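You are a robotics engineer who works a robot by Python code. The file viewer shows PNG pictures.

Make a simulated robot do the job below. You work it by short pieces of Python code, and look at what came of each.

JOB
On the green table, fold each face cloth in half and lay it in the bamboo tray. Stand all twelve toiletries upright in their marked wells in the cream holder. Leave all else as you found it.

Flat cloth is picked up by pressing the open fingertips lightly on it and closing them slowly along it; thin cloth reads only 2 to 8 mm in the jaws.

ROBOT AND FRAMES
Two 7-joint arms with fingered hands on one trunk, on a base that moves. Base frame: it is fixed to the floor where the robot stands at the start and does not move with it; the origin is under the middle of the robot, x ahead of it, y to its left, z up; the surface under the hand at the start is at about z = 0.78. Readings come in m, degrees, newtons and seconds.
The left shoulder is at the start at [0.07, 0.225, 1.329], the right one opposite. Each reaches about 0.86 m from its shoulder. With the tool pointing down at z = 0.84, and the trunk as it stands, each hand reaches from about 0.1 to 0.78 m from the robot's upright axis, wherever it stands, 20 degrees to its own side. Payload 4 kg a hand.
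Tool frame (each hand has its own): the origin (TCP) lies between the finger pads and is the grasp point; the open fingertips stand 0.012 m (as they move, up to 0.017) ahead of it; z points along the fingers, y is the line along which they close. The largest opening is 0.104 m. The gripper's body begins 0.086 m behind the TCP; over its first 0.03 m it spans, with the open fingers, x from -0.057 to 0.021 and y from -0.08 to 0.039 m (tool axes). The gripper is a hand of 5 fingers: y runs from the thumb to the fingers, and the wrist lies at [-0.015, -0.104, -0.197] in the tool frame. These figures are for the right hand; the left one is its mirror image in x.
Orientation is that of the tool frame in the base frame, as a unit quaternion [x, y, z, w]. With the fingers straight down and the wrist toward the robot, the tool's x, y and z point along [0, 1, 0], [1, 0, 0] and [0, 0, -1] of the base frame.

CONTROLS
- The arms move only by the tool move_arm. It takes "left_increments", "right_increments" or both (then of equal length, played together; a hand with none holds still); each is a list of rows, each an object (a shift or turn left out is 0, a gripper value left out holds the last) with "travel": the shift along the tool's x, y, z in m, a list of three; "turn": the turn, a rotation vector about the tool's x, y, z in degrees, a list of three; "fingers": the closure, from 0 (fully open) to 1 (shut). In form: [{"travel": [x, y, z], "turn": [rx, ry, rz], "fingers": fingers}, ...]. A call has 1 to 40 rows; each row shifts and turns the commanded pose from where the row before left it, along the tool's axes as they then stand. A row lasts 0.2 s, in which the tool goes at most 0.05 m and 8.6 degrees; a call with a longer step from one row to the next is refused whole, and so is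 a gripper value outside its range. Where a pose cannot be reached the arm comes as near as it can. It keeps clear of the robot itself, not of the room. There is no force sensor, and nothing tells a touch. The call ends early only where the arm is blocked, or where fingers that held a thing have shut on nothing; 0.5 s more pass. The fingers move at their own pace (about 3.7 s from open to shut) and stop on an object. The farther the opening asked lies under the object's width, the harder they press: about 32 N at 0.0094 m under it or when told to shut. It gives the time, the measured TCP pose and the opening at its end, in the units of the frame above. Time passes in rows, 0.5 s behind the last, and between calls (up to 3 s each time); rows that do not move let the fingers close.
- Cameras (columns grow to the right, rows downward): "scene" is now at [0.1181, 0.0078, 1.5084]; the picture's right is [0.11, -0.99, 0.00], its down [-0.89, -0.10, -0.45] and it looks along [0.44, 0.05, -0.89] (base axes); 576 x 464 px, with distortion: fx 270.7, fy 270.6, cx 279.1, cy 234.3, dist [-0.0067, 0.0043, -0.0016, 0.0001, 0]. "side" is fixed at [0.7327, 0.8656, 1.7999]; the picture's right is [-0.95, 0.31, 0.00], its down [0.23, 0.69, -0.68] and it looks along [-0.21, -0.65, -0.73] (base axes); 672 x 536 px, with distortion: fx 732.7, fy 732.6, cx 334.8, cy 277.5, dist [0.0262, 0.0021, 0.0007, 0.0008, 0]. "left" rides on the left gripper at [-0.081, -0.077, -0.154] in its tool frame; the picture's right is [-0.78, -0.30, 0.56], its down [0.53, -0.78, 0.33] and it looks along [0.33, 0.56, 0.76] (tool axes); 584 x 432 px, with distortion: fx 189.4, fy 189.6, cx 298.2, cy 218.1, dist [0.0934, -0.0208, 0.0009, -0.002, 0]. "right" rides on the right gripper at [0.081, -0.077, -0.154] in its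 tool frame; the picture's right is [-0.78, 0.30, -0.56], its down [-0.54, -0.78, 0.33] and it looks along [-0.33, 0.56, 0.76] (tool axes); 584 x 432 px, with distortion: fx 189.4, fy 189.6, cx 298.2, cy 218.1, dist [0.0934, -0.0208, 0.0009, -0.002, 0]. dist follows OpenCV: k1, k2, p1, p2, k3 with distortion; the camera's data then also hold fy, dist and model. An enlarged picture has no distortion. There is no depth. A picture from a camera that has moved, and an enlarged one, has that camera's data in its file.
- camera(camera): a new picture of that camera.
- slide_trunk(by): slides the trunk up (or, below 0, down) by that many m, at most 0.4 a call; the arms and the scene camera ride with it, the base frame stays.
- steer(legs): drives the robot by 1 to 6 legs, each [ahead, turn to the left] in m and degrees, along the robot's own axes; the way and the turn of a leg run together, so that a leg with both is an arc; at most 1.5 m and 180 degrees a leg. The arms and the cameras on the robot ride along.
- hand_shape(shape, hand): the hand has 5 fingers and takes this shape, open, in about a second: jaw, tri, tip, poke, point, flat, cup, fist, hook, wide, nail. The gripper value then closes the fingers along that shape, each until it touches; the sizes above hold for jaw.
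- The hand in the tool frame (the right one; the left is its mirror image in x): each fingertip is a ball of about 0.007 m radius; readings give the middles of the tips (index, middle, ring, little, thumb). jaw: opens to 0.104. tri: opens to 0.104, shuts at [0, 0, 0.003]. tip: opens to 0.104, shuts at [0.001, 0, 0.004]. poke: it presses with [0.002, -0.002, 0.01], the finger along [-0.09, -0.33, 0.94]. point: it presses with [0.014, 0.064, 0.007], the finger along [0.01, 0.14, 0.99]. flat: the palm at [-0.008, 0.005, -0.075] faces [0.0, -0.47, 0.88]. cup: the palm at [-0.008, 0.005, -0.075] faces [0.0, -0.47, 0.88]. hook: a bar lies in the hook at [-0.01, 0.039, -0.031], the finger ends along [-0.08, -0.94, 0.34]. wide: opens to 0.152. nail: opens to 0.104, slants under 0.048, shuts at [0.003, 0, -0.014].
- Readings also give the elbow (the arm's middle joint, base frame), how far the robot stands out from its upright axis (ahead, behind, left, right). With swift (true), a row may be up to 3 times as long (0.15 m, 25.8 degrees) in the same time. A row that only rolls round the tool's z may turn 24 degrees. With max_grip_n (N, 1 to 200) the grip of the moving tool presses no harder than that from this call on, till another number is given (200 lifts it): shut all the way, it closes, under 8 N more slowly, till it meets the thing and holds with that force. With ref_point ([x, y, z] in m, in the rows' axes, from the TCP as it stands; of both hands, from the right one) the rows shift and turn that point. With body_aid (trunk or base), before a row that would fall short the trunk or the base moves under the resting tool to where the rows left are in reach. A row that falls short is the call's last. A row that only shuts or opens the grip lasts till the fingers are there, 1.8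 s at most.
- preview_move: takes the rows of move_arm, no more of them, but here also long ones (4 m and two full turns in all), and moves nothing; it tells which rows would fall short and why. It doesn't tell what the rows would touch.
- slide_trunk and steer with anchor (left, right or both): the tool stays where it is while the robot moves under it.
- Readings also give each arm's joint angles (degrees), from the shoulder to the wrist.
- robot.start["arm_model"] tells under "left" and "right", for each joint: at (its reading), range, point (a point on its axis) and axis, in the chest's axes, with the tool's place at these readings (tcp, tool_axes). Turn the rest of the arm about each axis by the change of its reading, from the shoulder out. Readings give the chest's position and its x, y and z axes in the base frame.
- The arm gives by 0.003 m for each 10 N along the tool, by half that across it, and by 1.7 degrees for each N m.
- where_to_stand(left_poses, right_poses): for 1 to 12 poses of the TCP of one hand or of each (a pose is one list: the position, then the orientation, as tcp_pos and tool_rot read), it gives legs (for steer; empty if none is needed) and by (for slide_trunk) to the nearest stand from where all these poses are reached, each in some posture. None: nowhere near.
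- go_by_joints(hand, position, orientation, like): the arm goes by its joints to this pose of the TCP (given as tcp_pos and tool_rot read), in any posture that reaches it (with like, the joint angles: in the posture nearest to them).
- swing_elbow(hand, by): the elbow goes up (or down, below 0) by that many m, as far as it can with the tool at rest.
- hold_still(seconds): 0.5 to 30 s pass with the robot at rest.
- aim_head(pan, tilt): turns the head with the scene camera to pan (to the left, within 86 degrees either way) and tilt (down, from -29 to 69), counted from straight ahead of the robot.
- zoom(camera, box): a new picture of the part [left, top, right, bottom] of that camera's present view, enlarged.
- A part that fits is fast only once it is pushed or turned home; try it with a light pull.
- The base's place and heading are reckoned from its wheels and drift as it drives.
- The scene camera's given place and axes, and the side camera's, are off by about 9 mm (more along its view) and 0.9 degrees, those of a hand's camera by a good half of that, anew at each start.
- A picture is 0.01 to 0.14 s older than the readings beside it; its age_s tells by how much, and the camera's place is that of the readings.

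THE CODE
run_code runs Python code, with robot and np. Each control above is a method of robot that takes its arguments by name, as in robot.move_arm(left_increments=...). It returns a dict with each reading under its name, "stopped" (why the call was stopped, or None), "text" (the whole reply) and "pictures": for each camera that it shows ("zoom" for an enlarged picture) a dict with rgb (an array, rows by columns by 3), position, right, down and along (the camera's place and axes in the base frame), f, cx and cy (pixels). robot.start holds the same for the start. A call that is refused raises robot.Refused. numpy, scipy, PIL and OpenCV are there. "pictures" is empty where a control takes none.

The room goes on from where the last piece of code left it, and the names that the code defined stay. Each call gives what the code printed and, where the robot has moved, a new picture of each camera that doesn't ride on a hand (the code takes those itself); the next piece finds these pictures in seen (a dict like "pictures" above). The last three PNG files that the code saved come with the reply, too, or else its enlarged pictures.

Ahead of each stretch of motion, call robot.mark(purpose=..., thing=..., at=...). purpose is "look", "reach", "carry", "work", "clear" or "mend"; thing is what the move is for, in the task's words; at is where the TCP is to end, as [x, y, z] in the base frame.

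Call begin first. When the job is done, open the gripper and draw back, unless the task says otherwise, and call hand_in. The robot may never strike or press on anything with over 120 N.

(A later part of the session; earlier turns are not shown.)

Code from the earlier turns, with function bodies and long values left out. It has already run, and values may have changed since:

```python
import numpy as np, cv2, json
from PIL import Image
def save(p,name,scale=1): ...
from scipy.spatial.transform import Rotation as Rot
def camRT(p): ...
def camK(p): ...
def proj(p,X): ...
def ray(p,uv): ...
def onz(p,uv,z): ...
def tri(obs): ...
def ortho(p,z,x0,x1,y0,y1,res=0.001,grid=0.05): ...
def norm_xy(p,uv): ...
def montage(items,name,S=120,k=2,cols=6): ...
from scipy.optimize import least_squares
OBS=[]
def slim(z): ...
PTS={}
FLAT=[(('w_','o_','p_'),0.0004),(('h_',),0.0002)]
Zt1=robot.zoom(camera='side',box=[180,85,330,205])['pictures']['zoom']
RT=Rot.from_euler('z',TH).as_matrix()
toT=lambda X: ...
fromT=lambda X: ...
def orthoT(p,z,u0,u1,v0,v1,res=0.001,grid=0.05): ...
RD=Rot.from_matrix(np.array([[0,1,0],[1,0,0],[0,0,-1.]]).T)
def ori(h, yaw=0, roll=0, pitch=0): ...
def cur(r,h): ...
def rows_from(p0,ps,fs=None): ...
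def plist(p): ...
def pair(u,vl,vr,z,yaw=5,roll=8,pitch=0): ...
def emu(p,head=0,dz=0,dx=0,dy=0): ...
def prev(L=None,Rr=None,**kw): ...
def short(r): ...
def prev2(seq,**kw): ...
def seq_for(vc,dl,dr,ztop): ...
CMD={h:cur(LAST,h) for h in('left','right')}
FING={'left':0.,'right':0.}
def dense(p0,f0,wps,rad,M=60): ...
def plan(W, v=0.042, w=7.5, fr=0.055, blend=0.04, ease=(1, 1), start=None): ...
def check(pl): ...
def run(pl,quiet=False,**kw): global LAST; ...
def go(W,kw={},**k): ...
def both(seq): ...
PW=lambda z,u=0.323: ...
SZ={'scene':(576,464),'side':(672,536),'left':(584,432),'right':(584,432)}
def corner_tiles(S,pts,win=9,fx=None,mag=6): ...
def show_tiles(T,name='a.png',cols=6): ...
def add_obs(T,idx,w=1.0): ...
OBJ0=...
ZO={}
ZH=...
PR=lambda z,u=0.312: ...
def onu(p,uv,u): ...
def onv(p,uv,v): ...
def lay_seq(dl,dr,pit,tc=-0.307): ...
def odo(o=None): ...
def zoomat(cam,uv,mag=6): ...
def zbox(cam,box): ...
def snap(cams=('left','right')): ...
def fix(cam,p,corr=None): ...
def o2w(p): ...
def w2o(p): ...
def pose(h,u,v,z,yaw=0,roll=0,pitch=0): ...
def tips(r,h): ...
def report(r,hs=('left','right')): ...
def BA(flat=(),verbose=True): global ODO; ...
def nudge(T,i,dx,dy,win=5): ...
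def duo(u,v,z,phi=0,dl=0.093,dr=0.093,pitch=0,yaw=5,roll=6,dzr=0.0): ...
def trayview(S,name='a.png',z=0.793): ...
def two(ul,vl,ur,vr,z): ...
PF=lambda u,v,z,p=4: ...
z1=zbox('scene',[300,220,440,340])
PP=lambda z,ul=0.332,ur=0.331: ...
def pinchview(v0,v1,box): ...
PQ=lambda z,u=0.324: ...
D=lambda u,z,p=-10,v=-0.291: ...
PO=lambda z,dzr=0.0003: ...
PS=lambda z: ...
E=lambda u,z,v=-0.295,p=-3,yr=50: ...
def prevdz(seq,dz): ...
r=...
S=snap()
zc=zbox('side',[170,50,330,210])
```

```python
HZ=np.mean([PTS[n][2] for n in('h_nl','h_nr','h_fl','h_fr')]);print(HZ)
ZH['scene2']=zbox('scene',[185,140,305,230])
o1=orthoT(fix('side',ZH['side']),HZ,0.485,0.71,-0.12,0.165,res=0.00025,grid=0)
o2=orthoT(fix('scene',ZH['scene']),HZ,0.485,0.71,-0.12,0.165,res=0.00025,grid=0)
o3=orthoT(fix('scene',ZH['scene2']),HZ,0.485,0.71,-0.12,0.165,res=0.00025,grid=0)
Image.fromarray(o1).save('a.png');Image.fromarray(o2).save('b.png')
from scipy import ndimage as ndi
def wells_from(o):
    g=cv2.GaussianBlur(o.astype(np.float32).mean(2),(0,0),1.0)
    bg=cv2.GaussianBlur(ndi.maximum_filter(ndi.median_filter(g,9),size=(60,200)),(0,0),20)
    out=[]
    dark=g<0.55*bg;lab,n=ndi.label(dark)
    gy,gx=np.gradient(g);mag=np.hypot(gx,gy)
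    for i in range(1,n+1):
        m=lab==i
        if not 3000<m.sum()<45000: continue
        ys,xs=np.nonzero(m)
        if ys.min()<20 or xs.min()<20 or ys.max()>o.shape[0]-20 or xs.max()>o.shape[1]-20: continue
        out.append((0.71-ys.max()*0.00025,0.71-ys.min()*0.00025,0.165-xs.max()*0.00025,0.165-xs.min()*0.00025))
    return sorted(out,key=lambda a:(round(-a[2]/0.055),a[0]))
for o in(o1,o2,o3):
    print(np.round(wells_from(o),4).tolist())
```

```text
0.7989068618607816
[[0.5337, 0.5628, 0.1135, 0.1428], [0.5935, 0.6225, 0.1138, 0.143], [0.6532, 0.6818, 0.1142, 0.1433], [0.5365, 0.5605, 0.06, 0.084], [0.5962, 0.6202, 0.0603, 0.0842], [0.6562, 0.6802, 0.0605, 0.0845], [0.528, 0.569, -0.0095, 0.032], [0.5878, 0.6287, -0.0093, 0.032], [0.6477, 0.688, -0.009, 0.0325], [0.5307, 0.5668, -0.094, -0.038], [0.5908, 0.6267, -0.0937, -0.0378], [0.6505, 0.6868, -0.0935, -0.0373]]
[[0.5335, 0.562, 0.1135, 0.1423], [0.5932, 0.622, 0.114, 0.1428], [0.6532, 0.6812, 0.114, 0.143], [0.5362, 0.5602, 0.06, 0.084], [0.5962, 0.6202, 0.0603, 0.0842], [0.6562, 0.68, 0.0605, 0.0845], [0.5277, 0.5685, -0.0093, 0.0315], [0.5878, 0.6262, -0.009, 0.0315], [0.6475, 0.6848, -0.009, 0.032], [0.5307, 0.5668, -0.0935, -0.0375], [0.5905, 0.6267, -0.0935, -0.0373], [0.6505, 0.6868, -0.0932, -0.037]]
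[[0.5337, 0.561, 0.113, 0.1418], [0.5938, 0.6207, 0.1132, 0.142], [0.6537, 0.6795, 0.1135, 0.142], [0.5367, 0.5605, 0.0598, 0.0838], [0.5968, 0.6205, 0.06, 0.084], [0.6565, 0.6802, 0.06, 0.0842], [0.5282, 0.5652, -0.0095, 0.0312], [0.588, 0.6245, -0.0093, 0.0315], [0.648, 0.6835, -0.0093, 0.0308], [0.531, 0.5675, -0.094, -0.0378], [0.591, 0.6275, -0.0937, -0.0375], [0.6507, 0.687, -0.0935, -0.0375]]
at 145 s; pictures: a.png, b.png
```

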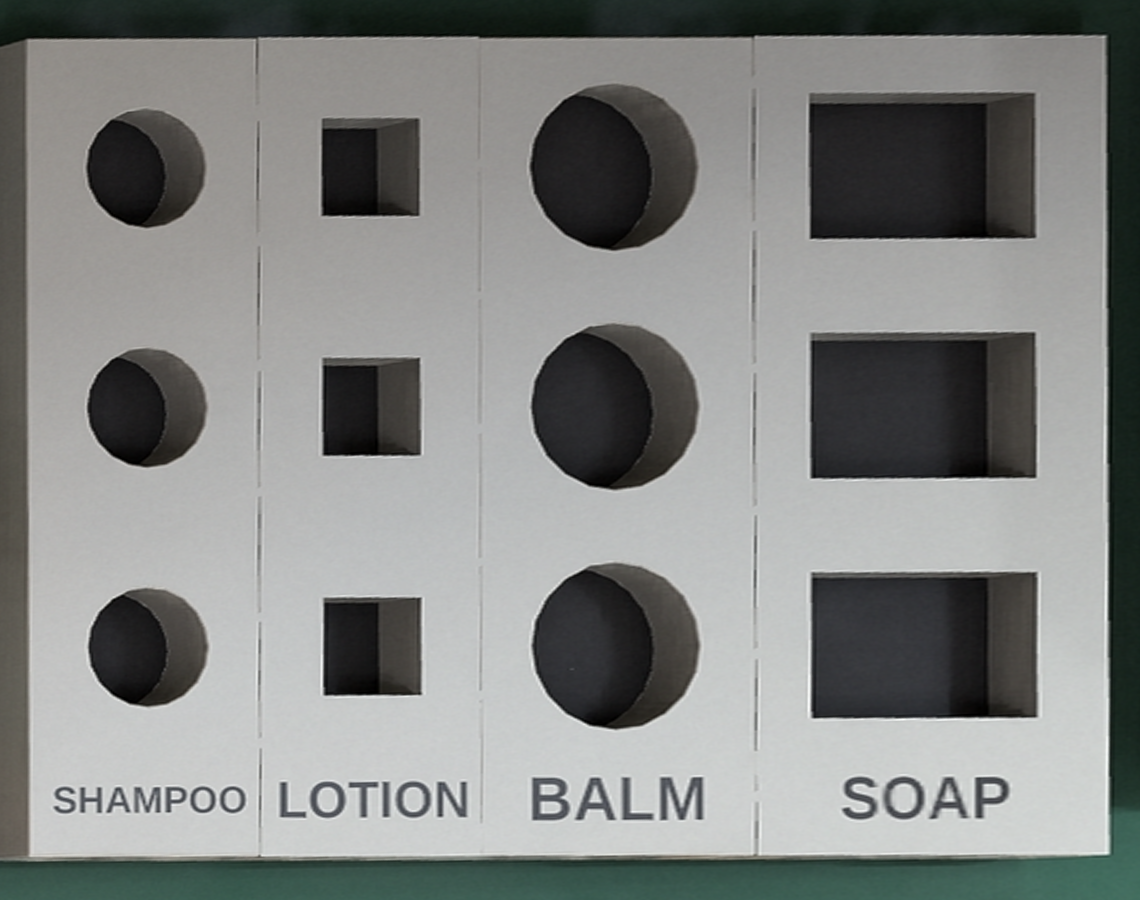

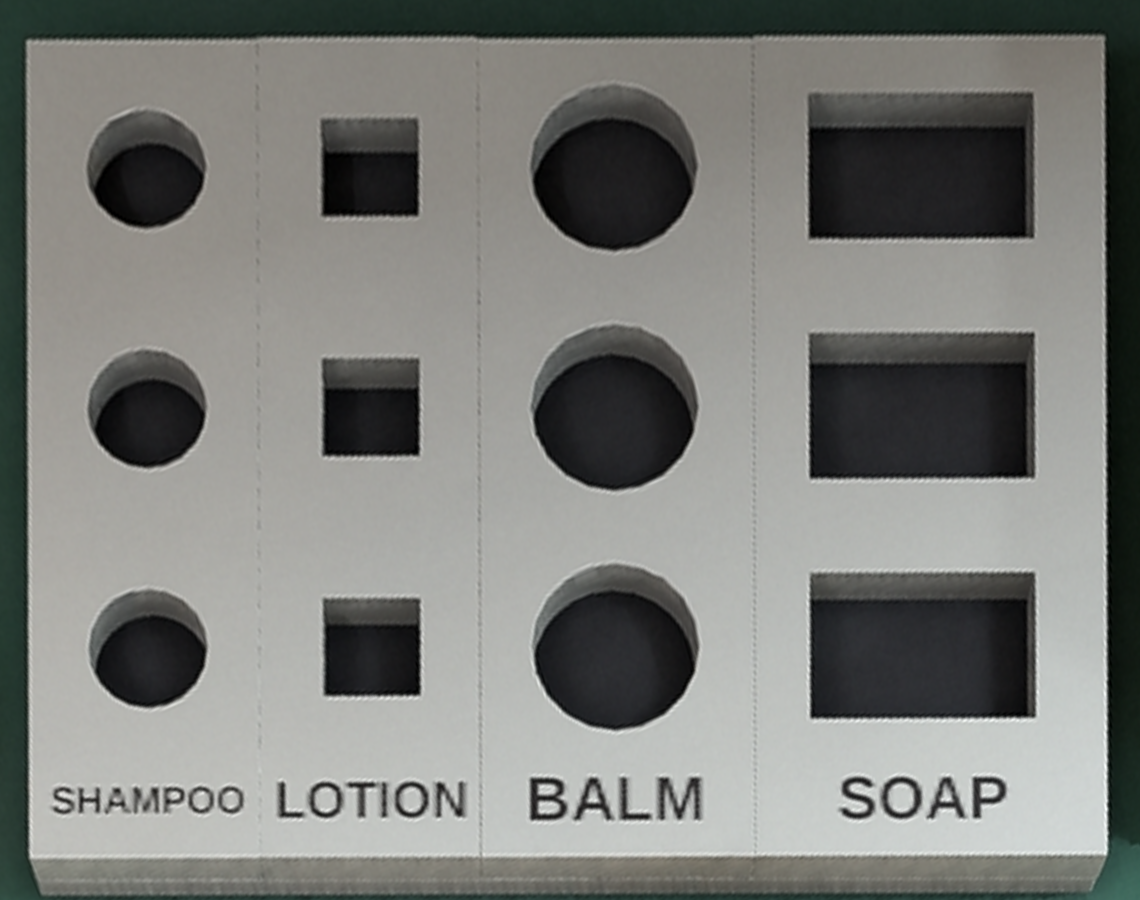

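```python
WU=[0.5484,0.6083,0.6682];WV={'sh':0.1283,'lo':0.0721,'ba':0.0113,'so':-0.0656}
def well(k,i): return np.array([WU[i]+(0.0003 if k=='so' else 0),WV[k]+(i-1)*0.0002])
HUE={'sh':(27,13,0.62),'lo':(214,16,0.5),'ba':(356,14,0.48),'so':(52,11,0.38)}
def mask(rgb,k):
    hsv=cv2.cvtColor(cv2.GaussianBlur(rgb.astype(np.float32)/255,(0,0),0.8),cv2.COLOR_RGB2HSV)
    h0,dh,s0=HUE[k];d=np.abs((hsv[...,0]-h0+180)%360-180)
    return (d<dh)&(hsv[...,1]>s0)&(hsv[...,2]>0.1)
DIM={'sh':np.array([0.0127,0.048,0.054,0.0088,0.067]),'lo':np.array([0.010,0.047,0.008,0.06]),'ba':np.array([0.0187,0.024]),'so':np.array([0.026,0.016,0.02])}
AN=np.linspace(0,2*np.pi,48,endpoint=False)
def ring(r,z): return np.c_[r*np.cos(AN),r*np.sin(AN),np.full(48,z)]
def rrect(a,b,z,r):
    t=np.linspace(0,np.pi/2,4);return np.vstack([np.c_[sx*(a-r+r*np.cos(t)),sy*(b-r+r*np.sin(t)),np.full(4,z)] for sx in(1,-1) for sy in(1,-1)])
def parts(k,d):
    e=0.001
    if k=='sh': return [np.vstack([ring(d[0]-e,0),ring(d[0],e),ring(d[0],d[1]),ring(d[3],d[2])]),np.vstack([ring(d[3],d[2]),ring(d[3],d[4]-e/2),ring(d[3]-e/2,d[4])])]
    if k=='lo': return [np.vstack([rrect(d[0]-e/2,d[0]-e/2,0,e),rrect(d[0],d[0],e,1.5*e),rrect(d[0],d[0],d[1]-e,1.5*e),rrect(d[0]-e/2,d[0]-e/2,d[1],e)]),np.vstack([ring(d[2],d[1]),ring(d[2],d[3]-e/2),ring(d[2]-e/2,d[3])])]
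    if k=='ba': return [np.vstack([ring(d[0]-e/2,0),ring(d[0],e/2),ring(d[0],d[1]-e/2),ring(d[0]-e/2,d[1])])]
    return [np.vstack([rrect(d[0],d[1],0,e/2),rrect(d[0],d[1],d[2],e/2)])]
def objR(x): return Rot.from_rotvec([x[4],x[5],0])*Rot.from_euler('z',x[3])   # table frame; x=[u,v,z,yaw,tu,tv]
def hulls(p,k,d,x):
    out=[];R=objR(x)
    for P in parts(k,d):
        uv=proj(p,fromT(R.apply(P)+x[:3]));idx=cv2.convexHull(uv.astype(np.float32),returnPoints=False)[:,0];out.append(uv[idx])
    return out
def sdist(H,Q):
    ds=[]
    for h in H:
        a=h;b=np.roll(h,-1,0);e=b-a;L=np.maximum((e**2).sum(1),1e-12)
        w=Q[:,None]-a[None];t=np.clip((w*e).sum(2)/L,0,1);dd=np.linalg.norm(w-t[...,None]*e,axis=2).min(1)
        cr=e[:,0]*w[...,1]-e[:,1]*w[...,0];ins=(cr>=-1e-9).all(1)|(cr<=1e-9).all(1)
        ds.append(np.where(ins,-dd,dd))
    return np.min(ds,0)
def contour(p,k,d,x,marg=0.006,n=160):
    m=mask(p['rgb'],k).astype(np.uint8);m=cv2.morphologyEx(m,cv2.MORPH_OPEN,np.ones((3,3),np.uint8))
    sc=np.dot(fromT(x[:3])-p['position'],p['along'])/p['f']
    cs,_=cv2.findContours(m,cv2.RETR_EXTERNAL,cv2.CHAIN_APPROX_NONE);cs=[c[:,0].astype(float) for c in cs if len(c)>25]
    if not cs: return np.zeros((0,2)),sc
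    Q=np.vstack(cs);Hh,Ww=m.shape;Q=Q[(Q[:,0]>1)&(Q[:,1]>1)&(Q[:,0]<Ww-2)&(Q[:,1]<Hh-2)]
    if len(Q)==0: return Q,sc
    Q=Q[np.abs(sdist(hulls(p,k,d,x),Q))*sc<marg]
    return Q[::max(1,len(Q)//n)],sc
def resid(V,k,d,x):
    return np.concatenate([(sdist(hulls(p,k,d,x),Q)+0.5)*sc/0.0003*w for p,Q,sc,w in V if len(Q)]+[np.zeros(1)])
def fit(views,k,x0,sig,margs=(0.007,0.003,0.0015),ws=None):
    x=np.array(x0,float);x0=x.copy();sig=np.array(sig,float);fr=sig>0;d=DIM[k];ws=ws or [1]*len(views)
    for mg,fs in zip(margs,(4,2,1)):
        V=[(p,*contour(p,k,d,x,mg),w) for p,w in zip(views,ws)]
        def f(y):
            xx=x.copy();xx[fr]=y;r=resid(V,k,d,xx)/fs
            return np.r_[np.sign(r)*np.sqrt(np.log1p(r*r))*0.5,(y-x0[fr])/sig[fr]]
        s=least_squares(f,x[fr],x_scale=np.array([1e-3,1e-3,1e-3,.05,.03,.03])[fr],diff_step=None,max_nfev=40);x[fr]=s.x
    r=resid(V,k,d,x);cov=np.linalg.inv(s.jac.T@s.jac);sd=np.zeros(6);sd[fr]=np.sqrt(np.diag(cov))
    return x,dict(med=np.median(np.abs(r))*0.3,n=[len(v[1]) for v in V],sd=sd,V=V)
def overlay(p,k,x,S=300):
    H=hulls(p,k,DIM[k],x);A=np.vstack(H);c=(A.min(0)+A.max(0))/2;kk=S/(1.5*np.ptp(A,axis=0).max())
    t=cv2.warpAffine(p['rgb'].astype(np.uint8),np.array([[kk,0,S/2-kk*c[0]],[0,kk,S/2-kk*c[1]]]),(S,S),flags=cv2.INTER_CUBIC)
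    t=(255*(t/255.)**0.8).astype(np.uint8)
    for h in H: cv2.polylines(t,[(((h-c)*kk+S/2)*16).astype(np.int32)],True,(0,255,255),1,cv2.LINE_AA,4)
    return t
def sheet(ts,name,cols=6):
    ts=ts+[np.zeros_like(ts[0])]*(-len(ts)%cols);Image.fromarray(np.vstack([np.hstack(ts[i:i+cols]) for i in range(0,len(ts),cols)])).save(name)
TZ0=0.7812
ZO['lo3','scene']=z1;ZO['sh3','scene2']=z1
yaw0={'lo1':-25,'lo2':5,'lo3':12,'so1':80,'so2':-35,'so3':-30}
OBJ={};VW={}
for n,(u,v) in OBJ0.items():
    k=n[:2];VW[n]=[fix(c[:5],ZO[m,c]) for (m,c) in ZO if m==n]
    m0=[p for (m,c),p in ZO.items() if m==n and c=='side'][0]
    best=None
    for y0 in ([0] if k in('sh','ba') else [0,30,60] if k=='lo' else [yaw0[n]]):
        x,i=fit(VW[n],k,[u+0.004,v+0.003,TZ0,np.radians(y0),0,0],[.02,.02,0,1 if k in('lo','so') else 0,0,0],margs=(0.012,0.005,0.003))
        if best is None or i['med']<best[1]['med']: best=(x,i)
    OBJ[n]=best[0];print(n,np.round(best[0][:3],4),round(np.degrees(best[0][3]),1),round(best[1]['med'],2),best[1]['n'])
sheet([overlay(p,n[:2],OBJ[n],200) for n in OBJ for p in VW[n]],'a.png',8)
```

```text
sh1 [0.7018 0.4474 0.7812] 0.0 0.42 [256, 169, 205, 195]
sh2 [0.5009 0.2203 0.7812] 0.0 0.6 [245, 212, 200, 176]
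sh3 [ 0.3928 -0.1529  0.7812] 0.0 0.51 [204, 164, 0, 109]
lo1 [0.6094 0.3055 0.7812] 52.2 0.72 [239, 171, 174, 170]
lo2 [0.4737 0.3522 0.7812] 85.7 0.83 [248, 196, 172, 161]
lo3 [ 0.3002 -0.149   0.7812] 12.7 0.63 [130, 293]
ba1 [0.5632 0.5166 0.7812] 0.0 0.49 [223, 165, 115, 204]
ba2 [0.3866 0.5042 0.7812] 0.0 0.72 [0, 238, 0, 180]
ba3 [0.2983 0.4865 0.7812] 0.0 0.39 [45, 168, 232]
so1 [0.5978 0.2268 0.7812] 76.0 0.78 [286, 185, 193, 183]
so2 [0.6155 0.4136 0.7812] -33.1 1.37 [292, 186, 239, 205]
so3 [0.4842 0.5036 0.7812] -26.6 0.86 [292, 167, 73, 165]
at 145 s; pictures: a.png
```

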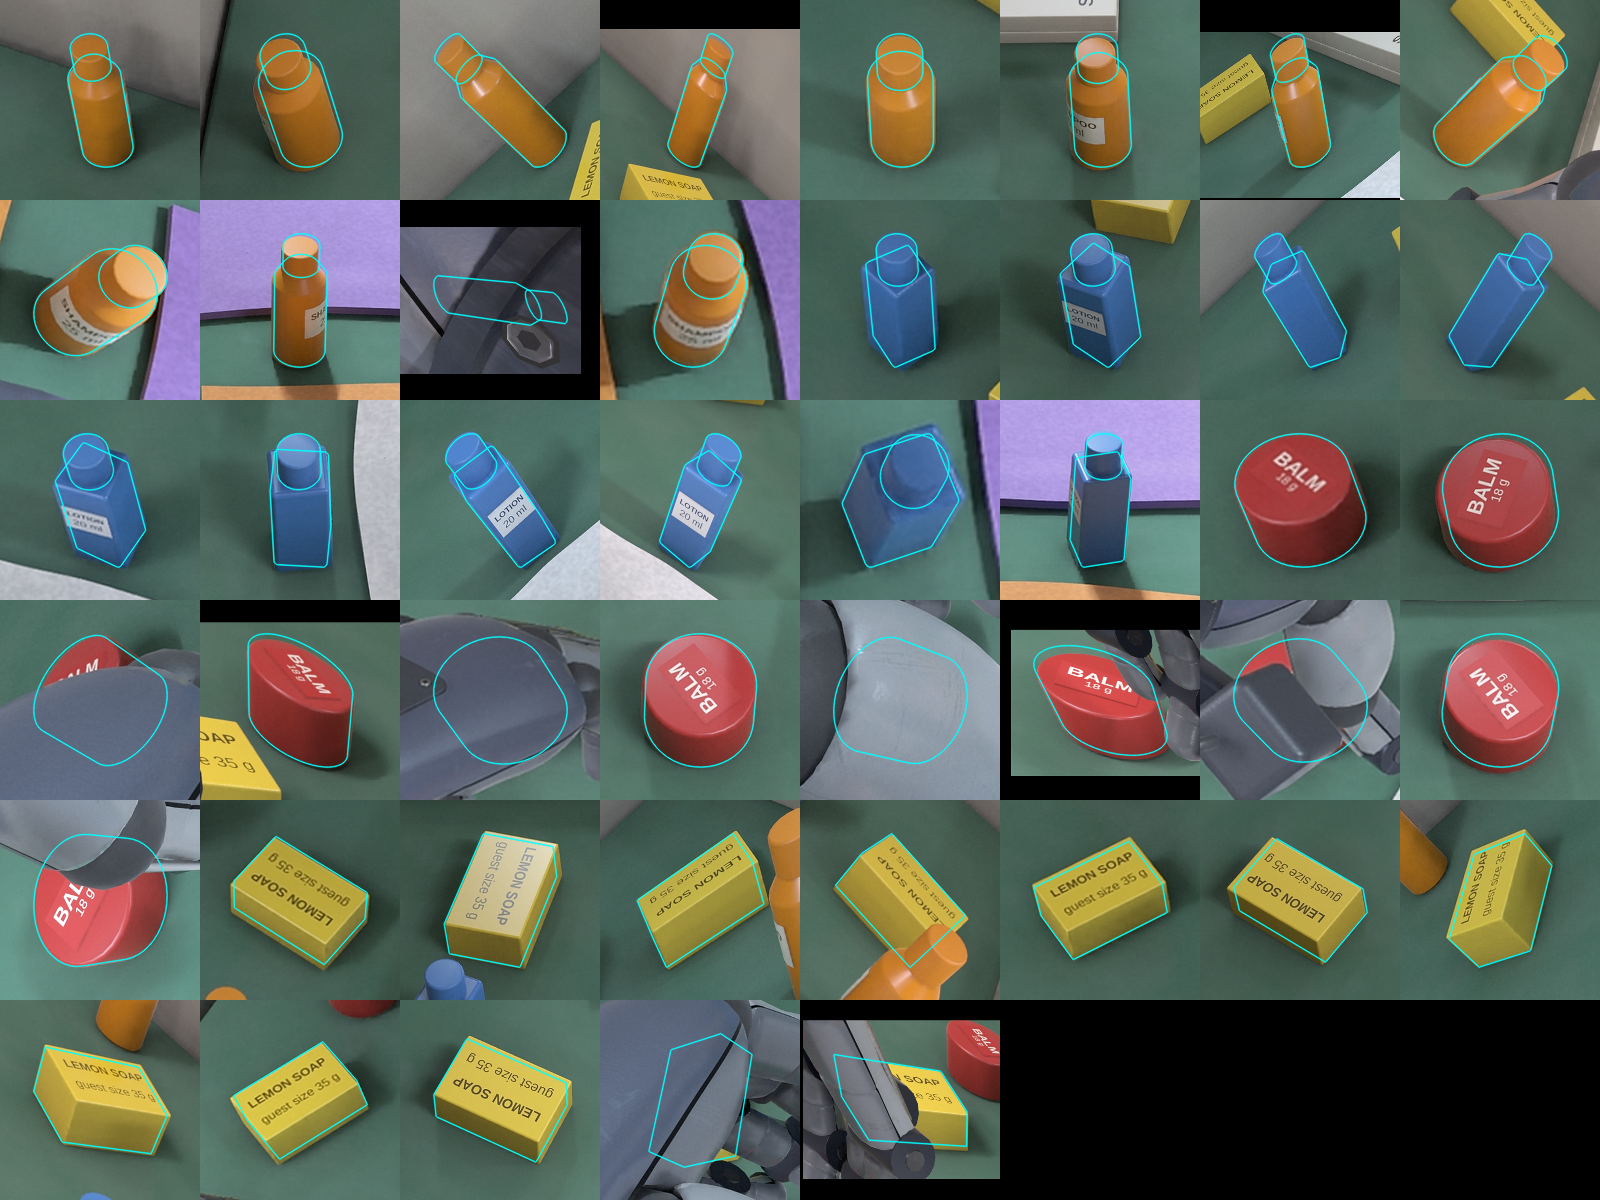

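```python
def fitdims(k,tzfree=True):
    names=[n for n in OBJ if n[:2]==k];nd=len(DIM[k])
    Vs={n:[v for v in [(p,*contour(p,k,DIM[k],OBJ[n],0.003,80),1) for p in VW[n]] if len(v[1])>70] for n in names}
    y0=np.r_[DIM[k],np.concatenate([OBJ[n][[0,1,3]] for n in names]),TZ0,np.zeros(2*sum(len(v) for v in Vs.values()))]
    def f(y):
        d=y[:nd];tz=y[nd+9];r=[];j=nd+10
        for i,n in enumerate(names):
            x=np.r_[y[nd+3*i:nd+3*i+2],tz,y[nd+3*i+2] if k in('lo','so') else 0,0,0]
            for p,Q,sc,w in Vs[n]:
                sh=y[j:j+2];j+=2
                rr=(sdist(hulls(p,k,d,x),Q-sh/sc)+0.5)*sc/0.0004;r+=[np.sign(rr)*np.sqrt(np.log1p(rr*rr))*0.5,sh/0.0007]
        return np.r_[np.concatenate(r),(y[:nd]-y0[:nd])/0.005,(y[nd:nd+10]-y0[nd:nd+10])*np.r_[[1,1,0.01]*3,100]]
    s=least_squares(f,y0,x_scale=np.r_[np.full(nd,1e-3),[1e-3,1e-3,.05]*3,np.full(len(y0)-nd-9,1e-3)],max_nfev=25);y=s.x
    DIM[k]=y[:nd]
    for i,n in enumerate(names): OBJ[n]=np.r_[y[nd+3*i:nd+3*i+2],y[nd+9],y[nd+3*i+2],0,0]
    print(k,np.round(DIM[k]*1000,1),'tz %.4f'%y[nd+9])
    j=nd+10;out=[]
    for n in names:
        for p,Q,sc,w in Vs[n]:
            c=proj(p,fromT(OBJ[n][:3]+[0,0,DIM[k][-1]/2]))[0]+y[j:j+2]/sc;j+=2;out.append((n,[i for i,q in enumerate(VW[n]) if q is p][0],c))
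    return out
cen=[]
for k in DIM: cen+=fitdims(k)
for n,i,c in cen:
    key=[kk for kk in ZO if kk[0]==n][i];OBS.append((key[1][:5],slim(ZO[key]),'c'+n,c,0.8))
s=BA(FLAT)
for n in OBJ: print(n,np.round(toT(PTS['c'+n])-[0,0,DIM[n[:2]][-1]/2],4) if 'c'+n in PTS else None,np.round(np.degrees(OBJ[n][3]),1))
for n in('h_nl','h_nr','h_fl','h_fr','o_fl'): print(n,np.round(toT(PTS[n]),4))
```

```text
sh [12.9 45.6 51.4  8.6 65.7] tz 0.7802
lo [10.9 48.8  8.  61.3] tz 0.7804
ba [19.1 22. ] tz 0.7805
so [27.  16.9 21.4] tz 0.7803
scene [ 6.4 -8.1  6. ] [-0.16 -1.11 -0.52]
side [ 0.4 -0.2 -8.3] [-0.03 -0.11  0.08]
left [2.  2.1 0.8] [-0.27  0.08 -0.18]
right [-2.  -2.1  8.1] [-0.35  0.73  0.5 ]
odo [-0.9  0.5] -0.57
rms mm 0.35 [('side', 'tip0left4', 1.2), ('side', 'tip0right4', 1.0), ('left', 'tip0left4', 1.1)]
sh1 [0.7031 0.4482 0.78  ] -0.0
sh2 [0.5018 0.2203 0.78  ] 0.0
sh3 [ 0.3936 -0.1534  0.7804] -0.0
lo1 [0.6097 0.3057 0.7803] 66.8
lo2 [0.4737 0.3523 0.7803] 95.7
lo3 [ 0.3017 -0.15    0.7807] 12.8
ba1 [0.5646 0.5176 0.7806] 0.0
ba2 [0.3864 0.5032 0.7804] -0.0
ba3 [0.2987 0.4876 0.7803] -0.0
so1 [0.5964 0.2263 0.7804] 76.2
so2 [0.6172 0.4139 0.7803] -32.8
so3 [0.4827 0.5031 0.7804] -26.7
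h_nl [0.4956 0.1578 0.799 ]
h_nr [ 0.4966 -0.1118  0.7989]
h_fl [0.7004 0.1585 0.7989]
h_fr [ 0.7014 -0.1111  0.7989]
o_fl [0.4536 0.1253 0.7868]
at 145 s; pictures: none, as the robot has not moved
```

```python
TZ0=0.7803
for n in OBJ:
    OBJ[n][:2]=toT(PTS['c'+n])[:2];OBJ[n][2]=TZ0
robot.mark(purpose='reach',thing='soap',at=list(w2o((fromT([0.596,0.226,0.80]),RD))[0]))
r=robot.hand_shape(shape='tri',hand='left');LAST=r;FING['left']=0.
print(r['left_fingertips'],r['left_gripper_width']);report(r)
zc=zbox('side',[170,50,330,210]);save(zc,'c.png',1.3)
```

```text
[[-0.009, 0.0592, 0.0029], [0.009, 0.0573, 0.0044], [0.0248, -0.007, -0.0527], [0.0369, -0.0076, -0.0575], [0.0004, -0.059, 0.0022]] 0.096
left T [ 0.6009 -0.1985  0.9034] err mm [ 0.7  0.4 -1.6] deg 0.25 w 0.096 f 0.00
right T [ 0.6001 -0.3748  0.9036] err mm [-0.1  0.2 -1.4] deg 0.18 w 0.0408 f 0.60
at 146 s; pictures: scene, side, c.png
```

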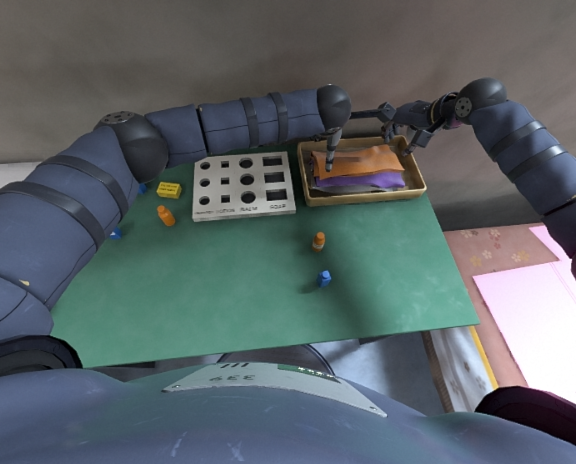

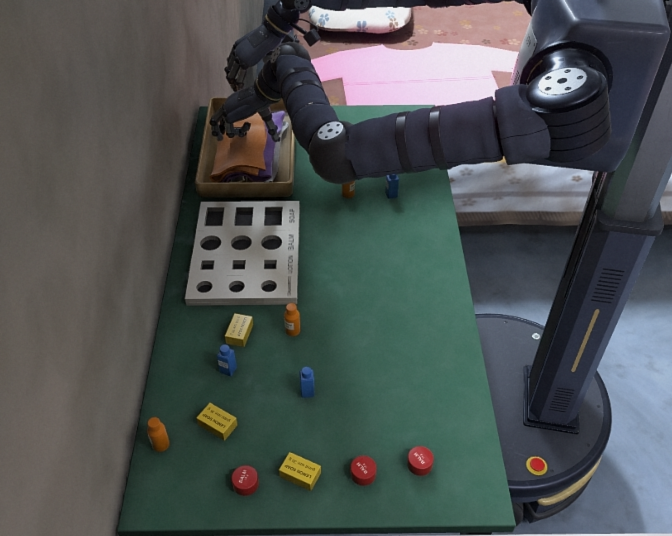

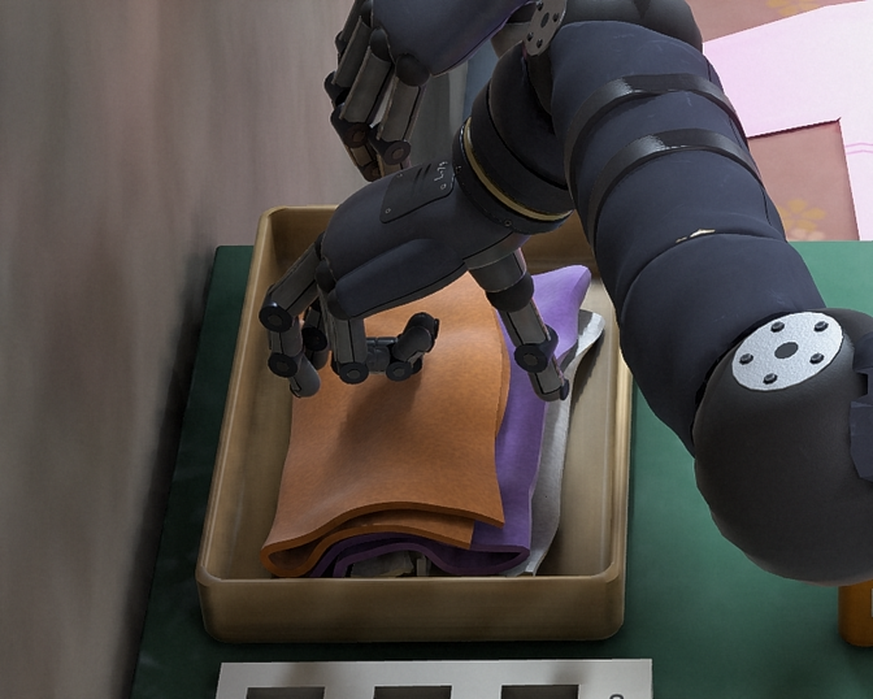

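```python
report(LAST)
zw=zbox('side',[215,0,327,100]);save(zw,'a.png',1.3)
def handspheres(h,half):
    s=1 if h=='left' else -1
    ch=[]
    for x in(-0.009,0.009):
        ch.append([(x,half,0.003,.008),(x*1.1,half+0.008-0.25*max(0,half-0.025),-0.014,.009),(x*1.3,0.031+0.55*(half-0.007),-0.04,.01),(x*1.3,0.03,-0.08,.012)])
    ch.append([(0.028,0.03,-0.08,.012),(0.027,0.032,-0.035,.01),(0.026,0.005,-0.033,.009),(0.025,-0.007,-0.053,.008)])
    ch.append([(0.047,0.022,-0.08,.011),(0.044,0.028,-0.04,.01),(0.04,0.005,-0.04,.009),(0.037,-0.008,-0.058,.008)])
    ch.append([(0,-half,0.002,.009),(0,-half-0.012+0.3*max(0,half-0.02),-0.016,.01),(0,-0.033-0.35*half,-0.048,.014),(0,-0.035,-0.085,.02)])
    ch.append([(0.017,0.01,-0.095,.035),(0.015,-0.05,-0.135,.04),(0.015,-0.104,-0.197,.045)])
    ch.append([(-0.03,-0.07,-0.15,.01),(-0.081,-0.077,-0.154,.026)])
    P=np.vstack([np.linspace(a,b,4) for c in ch for a,b in zip(c[:-1],c[1:])]);P[:,0]*=s
    return P
RAD={'sh':0.013,'lo':0.0145,'ba':0.0192}
def objdist(n,X):
    x=OBJ[n];k=n[:2];H=DIM[k][-1];L=Rot.from_euler('z',-x[3]).apply(X-x[:3])
    def ext(d2,z0,z1):
        dz=np.maximum(z0-L[:,2],L[:,2]-z1);return np.hypot(np.maximum(d2,0),np.maximum(dz,0))+np.minimum(np.maximum(d2,dz),0)
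    rr=np.hypot(L[:,0],L[:,1])
    if k=='so': return ext(np.linalg.norm(np.maximum(np.abs(L[:,:2])-DIM[k][:2],0),axis=1),0,H)
    if k=='ba': return ext(rr-0.0192,0,H)
    if k=='sh': return np.minimum(ext(rr-0.013,0,0.049),ext(rr-0.009,0,H))
    return np.minimum(ext(np.linalg.norm(np.maximum(np.abs(L[:,:2])-0.011,0),axis=1),0,0.049),ext(rr-0.008,0,H))
WALL=0.75
def clearance(pl,skip=(),held=None):
    out={}
    for h,(ps,fs) in pl.items():
        pp=[CMD[h]]+list(ps);ff=[FING[h]]+list(fs)
        for i in range(1,len(pp)):
            for t in(0.34,0.67,1):
                p,R=o2w((pp[i-1][0]+(pp[i][0]-pp[i-1][0])*t,pp[i][1]));f=ff[i-1]+(ff[i]-ff[i-1])*t
                half=0.007+0.052*(1-f)
                if held and held[0]==h: half=max(half,held[2]/2+0.007)
                Sp=handspheres(h,half)
                if held and held[0]==h: Sp=np.vstack([Sp,held[1]])
                X=toT(p+R.apply(Sp[:,:3]))
                for n in OBJ:
                    if n not in skip: out[n]=min(out.get(n,1),(objdist(n,X)-Sp[:,3]).min())
                out['wall']=min(out.get('wall',1),(WALL-X[:,0]-Sp[:,3]).min())
    return {n:round(float(d)*1000,1) for n,d in out.items() if d<0.015}
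```

```text
left T [ 0.6009 -0.1985  0.9034] err mm [ 0.7  0.4 -1.6] deg 0.25 w 0.096 f 0.00
right T [ 0.6001 -0.3748  0.9036] err mm [-0.1  0.2 -1.4] deg 0.18 w 0.0408 f 0.60
at 148 s; pictures: a.png
```

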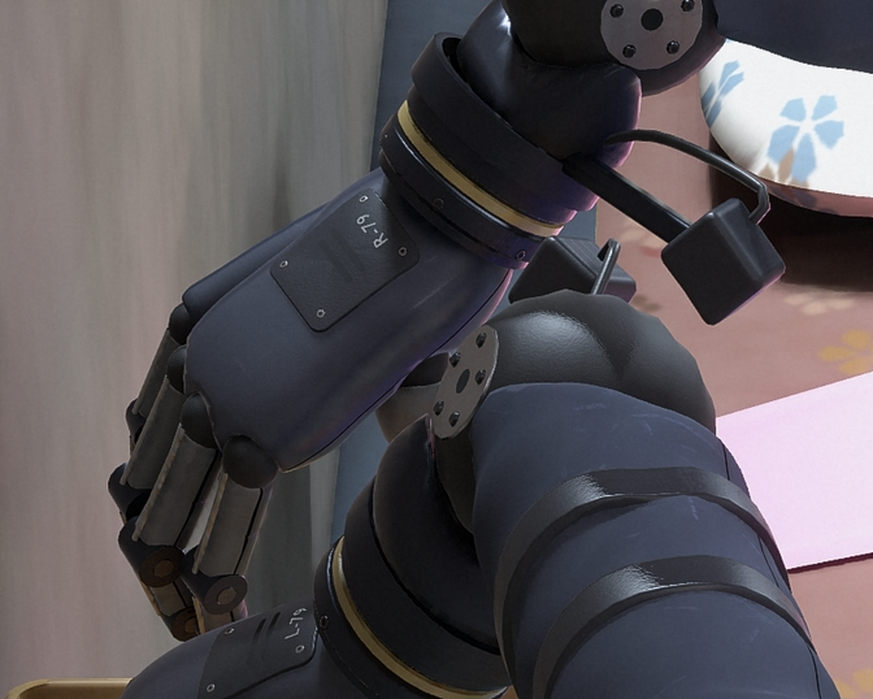

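```python
print(np.round(toT(onz(fix('side',zw),np.array([(386,10),(372,165),(340,460),(330,530)])/1.3,0.0)),4).tolist())
print(np.round(toT(onz(fix('side',Zt1),np.array([[133,144],[50,560]])/1.5,TZ0)),4).tolist())
FW=lambda w:1-w/0.104
def G(h,n,z,yaw,pitch=0,roll=0,du=0,dv=0): return pose(h,OBJ[n][0]+du,OBJ[n][1]+dv,z,yaw,roll,pitch)
def mk(purpose,thing,p): robot.mark(purpose=purpose,thing=thing,at=[float(x) for x in p[0]])
def sgo(W,skip=(),held=None,minc=3,kw={},**k):
    pl=plan(W,**k);c=check(pl);cl=clearance(pl,skip,held);print('rows',len(next(iter(pl.values()))[0]),'clear',cl)
    if not c.startswith('every row'): raise RuntimeError(c)
    if cl and min(cl.values())<minc: raise RuntimeError('too close')
    return run(pl,**kw)
y=np.degrees(OBJ['so1'][3])-90
PARK=pose('right',0.37,-0.29,0.90,15,0,0)
W={'left':[(pose('left',0.595,0.17,0.895,y,0,0),FW(0.056)),(G('left','so1',0.84,y),FW(0.052))],
   'right':[(pose('right',0.41,-0.31,0.905,18,0,0),None),(PARK,None)]}
pl=plan(W,v=[0.045,0.03],blend=0.05);print(check(pl),clearance(pl))
pl2=plan({'left':[(G('left','so1',0.801,y),None)]},start={'left':(G('left','so1',0.84,y),FW(0.052))})
```

```text
[[0.7601, -2.6088, -0.0], [0.7575, -2.3762, 0.0], [0.7565, -1.983, 0.0], [0.7578, -1.8981, 0.0]]
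[[0.7487, -0.4873, 0.7803], [0.7487, -0.2456, 0.7803]]
every row is in reach {}
at 150 s; pictures: scene, side
```

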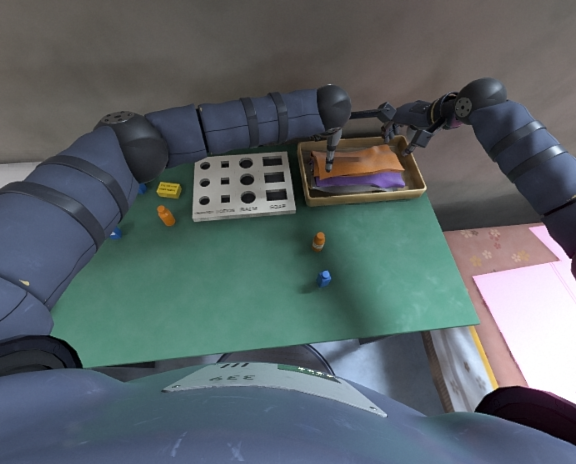

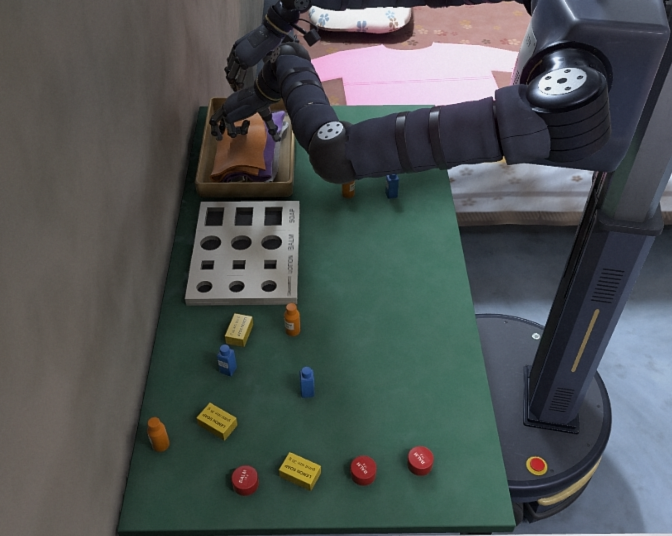

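```python
WALL=0.755
mk('reach','soap',G('left','so1',0.801,y))
r=sgo(W,v=[0.045,0.03],blend=0.05)
print(r['left_fingertips'],r['left_elbow'],r['right_elbow'])
def views_of(n,x=None,cams=('left','side','scene'),mags=None):
    x=OBJ[n] if x is None else x;k=n[:2];S=snap(cams);out={}
    c=fromT(x[:3]+[0,0,DIM[k][-1]/2])
    for cam in cams:
        p=fix(cam,S[cam]);uv=proj(p,c)[0]
        if not(5<uv[0]<SZ[cam][0]-5 and 5<uv[1]<SZ[cam][1]-5): continue
        A=np.vstack(hulls(p,k,DIM[k],x));sz=np.ptp(A,axis=0).max()
        mag=float(np.clip(SZ[cam][1]/(sz*(mags or 1.7)),1.5,6))
        out[cam]=zoomat(cam,uv,mag)
    return out
def refit(n,cams=('left',)):
    Z=views_of(n,cams=cams);k=n[:2];vs=[fix(c,z) for c,z in Z.items()]
    x,i=fit(vs,k,OBJ[n],[.004,.004,0,0.1 if k in('lo','so') else 0,0,0],margs=(0.005,0.003,0.0015))
    print(n,'shift mm',np.round((x-OBJ[n])[:2]*1000,1),'yaw %.1f'%np.degrees(x[3]-OBJ[n][3]),'med %.2f'%i['med'],i['n'])
    sheet([overlay(p,k,x,400) for p in vs],'a.png',len(vs));return x
x=refit('so1')
S=snap(('left','right','scene'))
T3=corner_tiles(S,{n:PTS[n] for n in('h_nl','h_nr','h_fl','h_fr')},win=9);show_tiles(T3,'b.png')
```

```text
rows 12 clear {}
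left T [0.5967 0.2274 0.8392] err mm [ 0.4  1.1 -0.8] deg 0.26 w 0.0512 f 0.50
right T [ 0.3699 -0.2908  0.899 ] err mm [-0.1 -0.8 -1. ] deg 0.43 w 0.0408 f 0.60
[[-0.0082, 0.0324, 0.0038], [0.0091, 0.0332, 0.0035], [0.0256, -0.0067, -0.0554], [0.0367, -0.0084, -0.0626], [0.0003, -0.0337, 0.0027]] [0.424, 0.362, 1.159] [-0.114, -0.531, 1.108]
so1 shift mm [-0.3  0.1] yaw 0.1 med 0.11 [191]
at 153 s; pictures: scene, side, a.png, b.png
```

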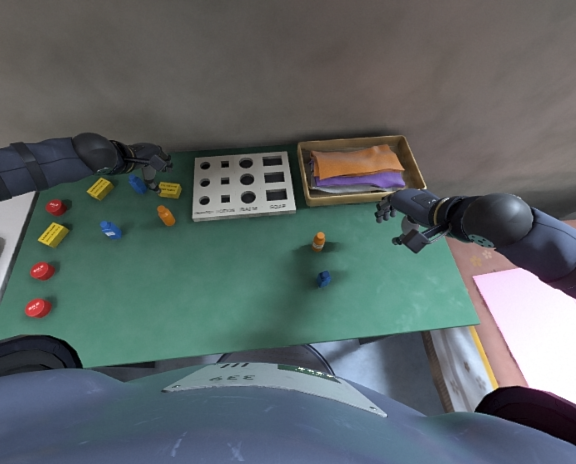

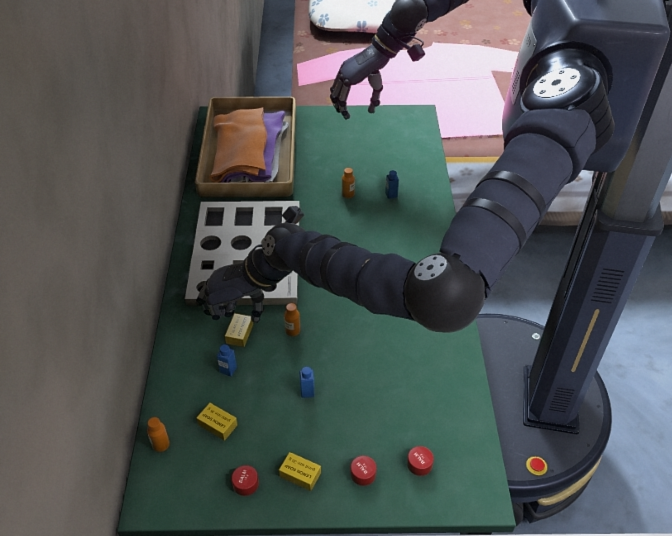

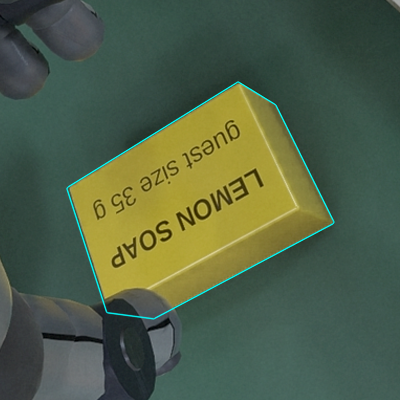

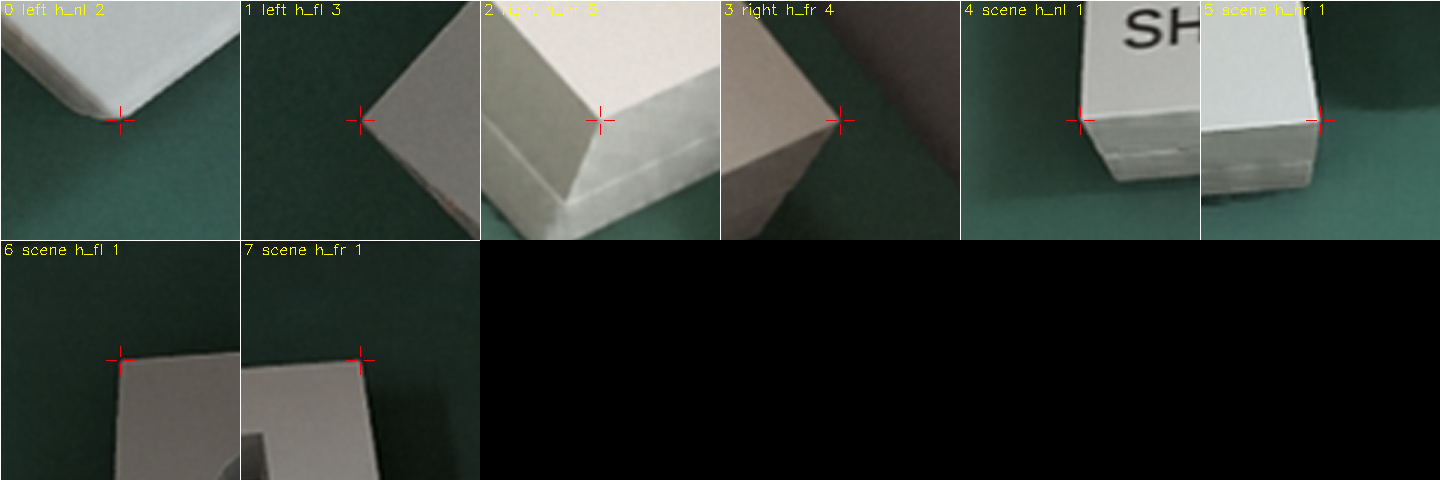

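```python
add_obs(T3,[1,2,3,4,5,6,7]);s=BA(FLAT,verbose=False)
OBJ['so1']=x
def bias(h):  # measured minus commanded, odometry frame
    return cur(LAST,h)[0]-CMD[h][0]
def comp(h,p,g=0.8): return (p[0]-g*bias(h),p[1])
def grip(h,f=1.0,N=6):
    global LAST
    r=robot.move_arm(**{h+'_increments':[{'fingers':f}]},max_grip_n=N);LAST=r;FING[h]=f;report(r,[h]);print(r[h+'_fingertips'][:2],r[h+'_fingertips'][4]);return r
HELD={}
def inhand(h,n,x):
    p,R=o2w(cur(LAST,h));Ro=Rot.from_matrix(RT)*objR(x);HELD[h]=(n,R.inv().apply(fromT(x[:3])-p),R.inv()*Ro)
def xof(h,po=None):
    n,t,Q=HELD[h];p,R=o2w(po or cur(LAST,h));Ro=Rot.from_matrix(RT).inv()*R*Q
    z=Ro.apply([0,0,1]);ax=np.cross([0,0,1],z);tv=ax/max(np.linalg.norm(ax),1e-9)*np.arccos(np.clip(z[2],-1,1))
    yaw=(Rot.from_rotvec(tv).inv()*Ro).as_rotvec()[2]
    return np.r_[toT(p+R.apply(t)),yaw,tv[:2]]
def tcp_for(h,u,v,z,yaw,tilt=(0,0)):
    n,t,Q=HELD[h];R=Rot.from_matrix(RT)*objR([0,0,0,yaw,*tilt])*Q.inv()
    return w2o((fromT([u,v,z])-R.apply(t),R))
def fmt(x): return '%s yaw %.1f tilt %s'%(np.round(x[:3],4),np.degrees(x[3]),np.round(np.degrees(x[4:]),1))
r=sgo({'left':[(comp('left',G('left','so1',0.801,y)),FW(0.046))]},skip=['so1'],v=0.016)
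r=grip('left')
inhand('left','so1',OBJ['so1'])
x=refit('so1',('left','side','scene'))
```

```text
rows 4 clear {}
left T [0.5963 0.2256 0.8006] err mm [ 0.6  0.  -1. ] deg 0.26 w 0.0452 f 0.56
left T [0.5962 0.2256 0.8007] err mm [ 0.4 -0.  -0.9] deg 0.26 w 0.03 f 1.00
[[-0.0086, 0.0213, 0.0046], [0.0089, 0.0221, 0.0032]] [0.0001, -0.023, 0.0029]
so1 shift mm [0.4 0.7] yaw -2.3 med 0.24 [228, 171, 206]
at 156 s; pictures: scene, side, a.png
```

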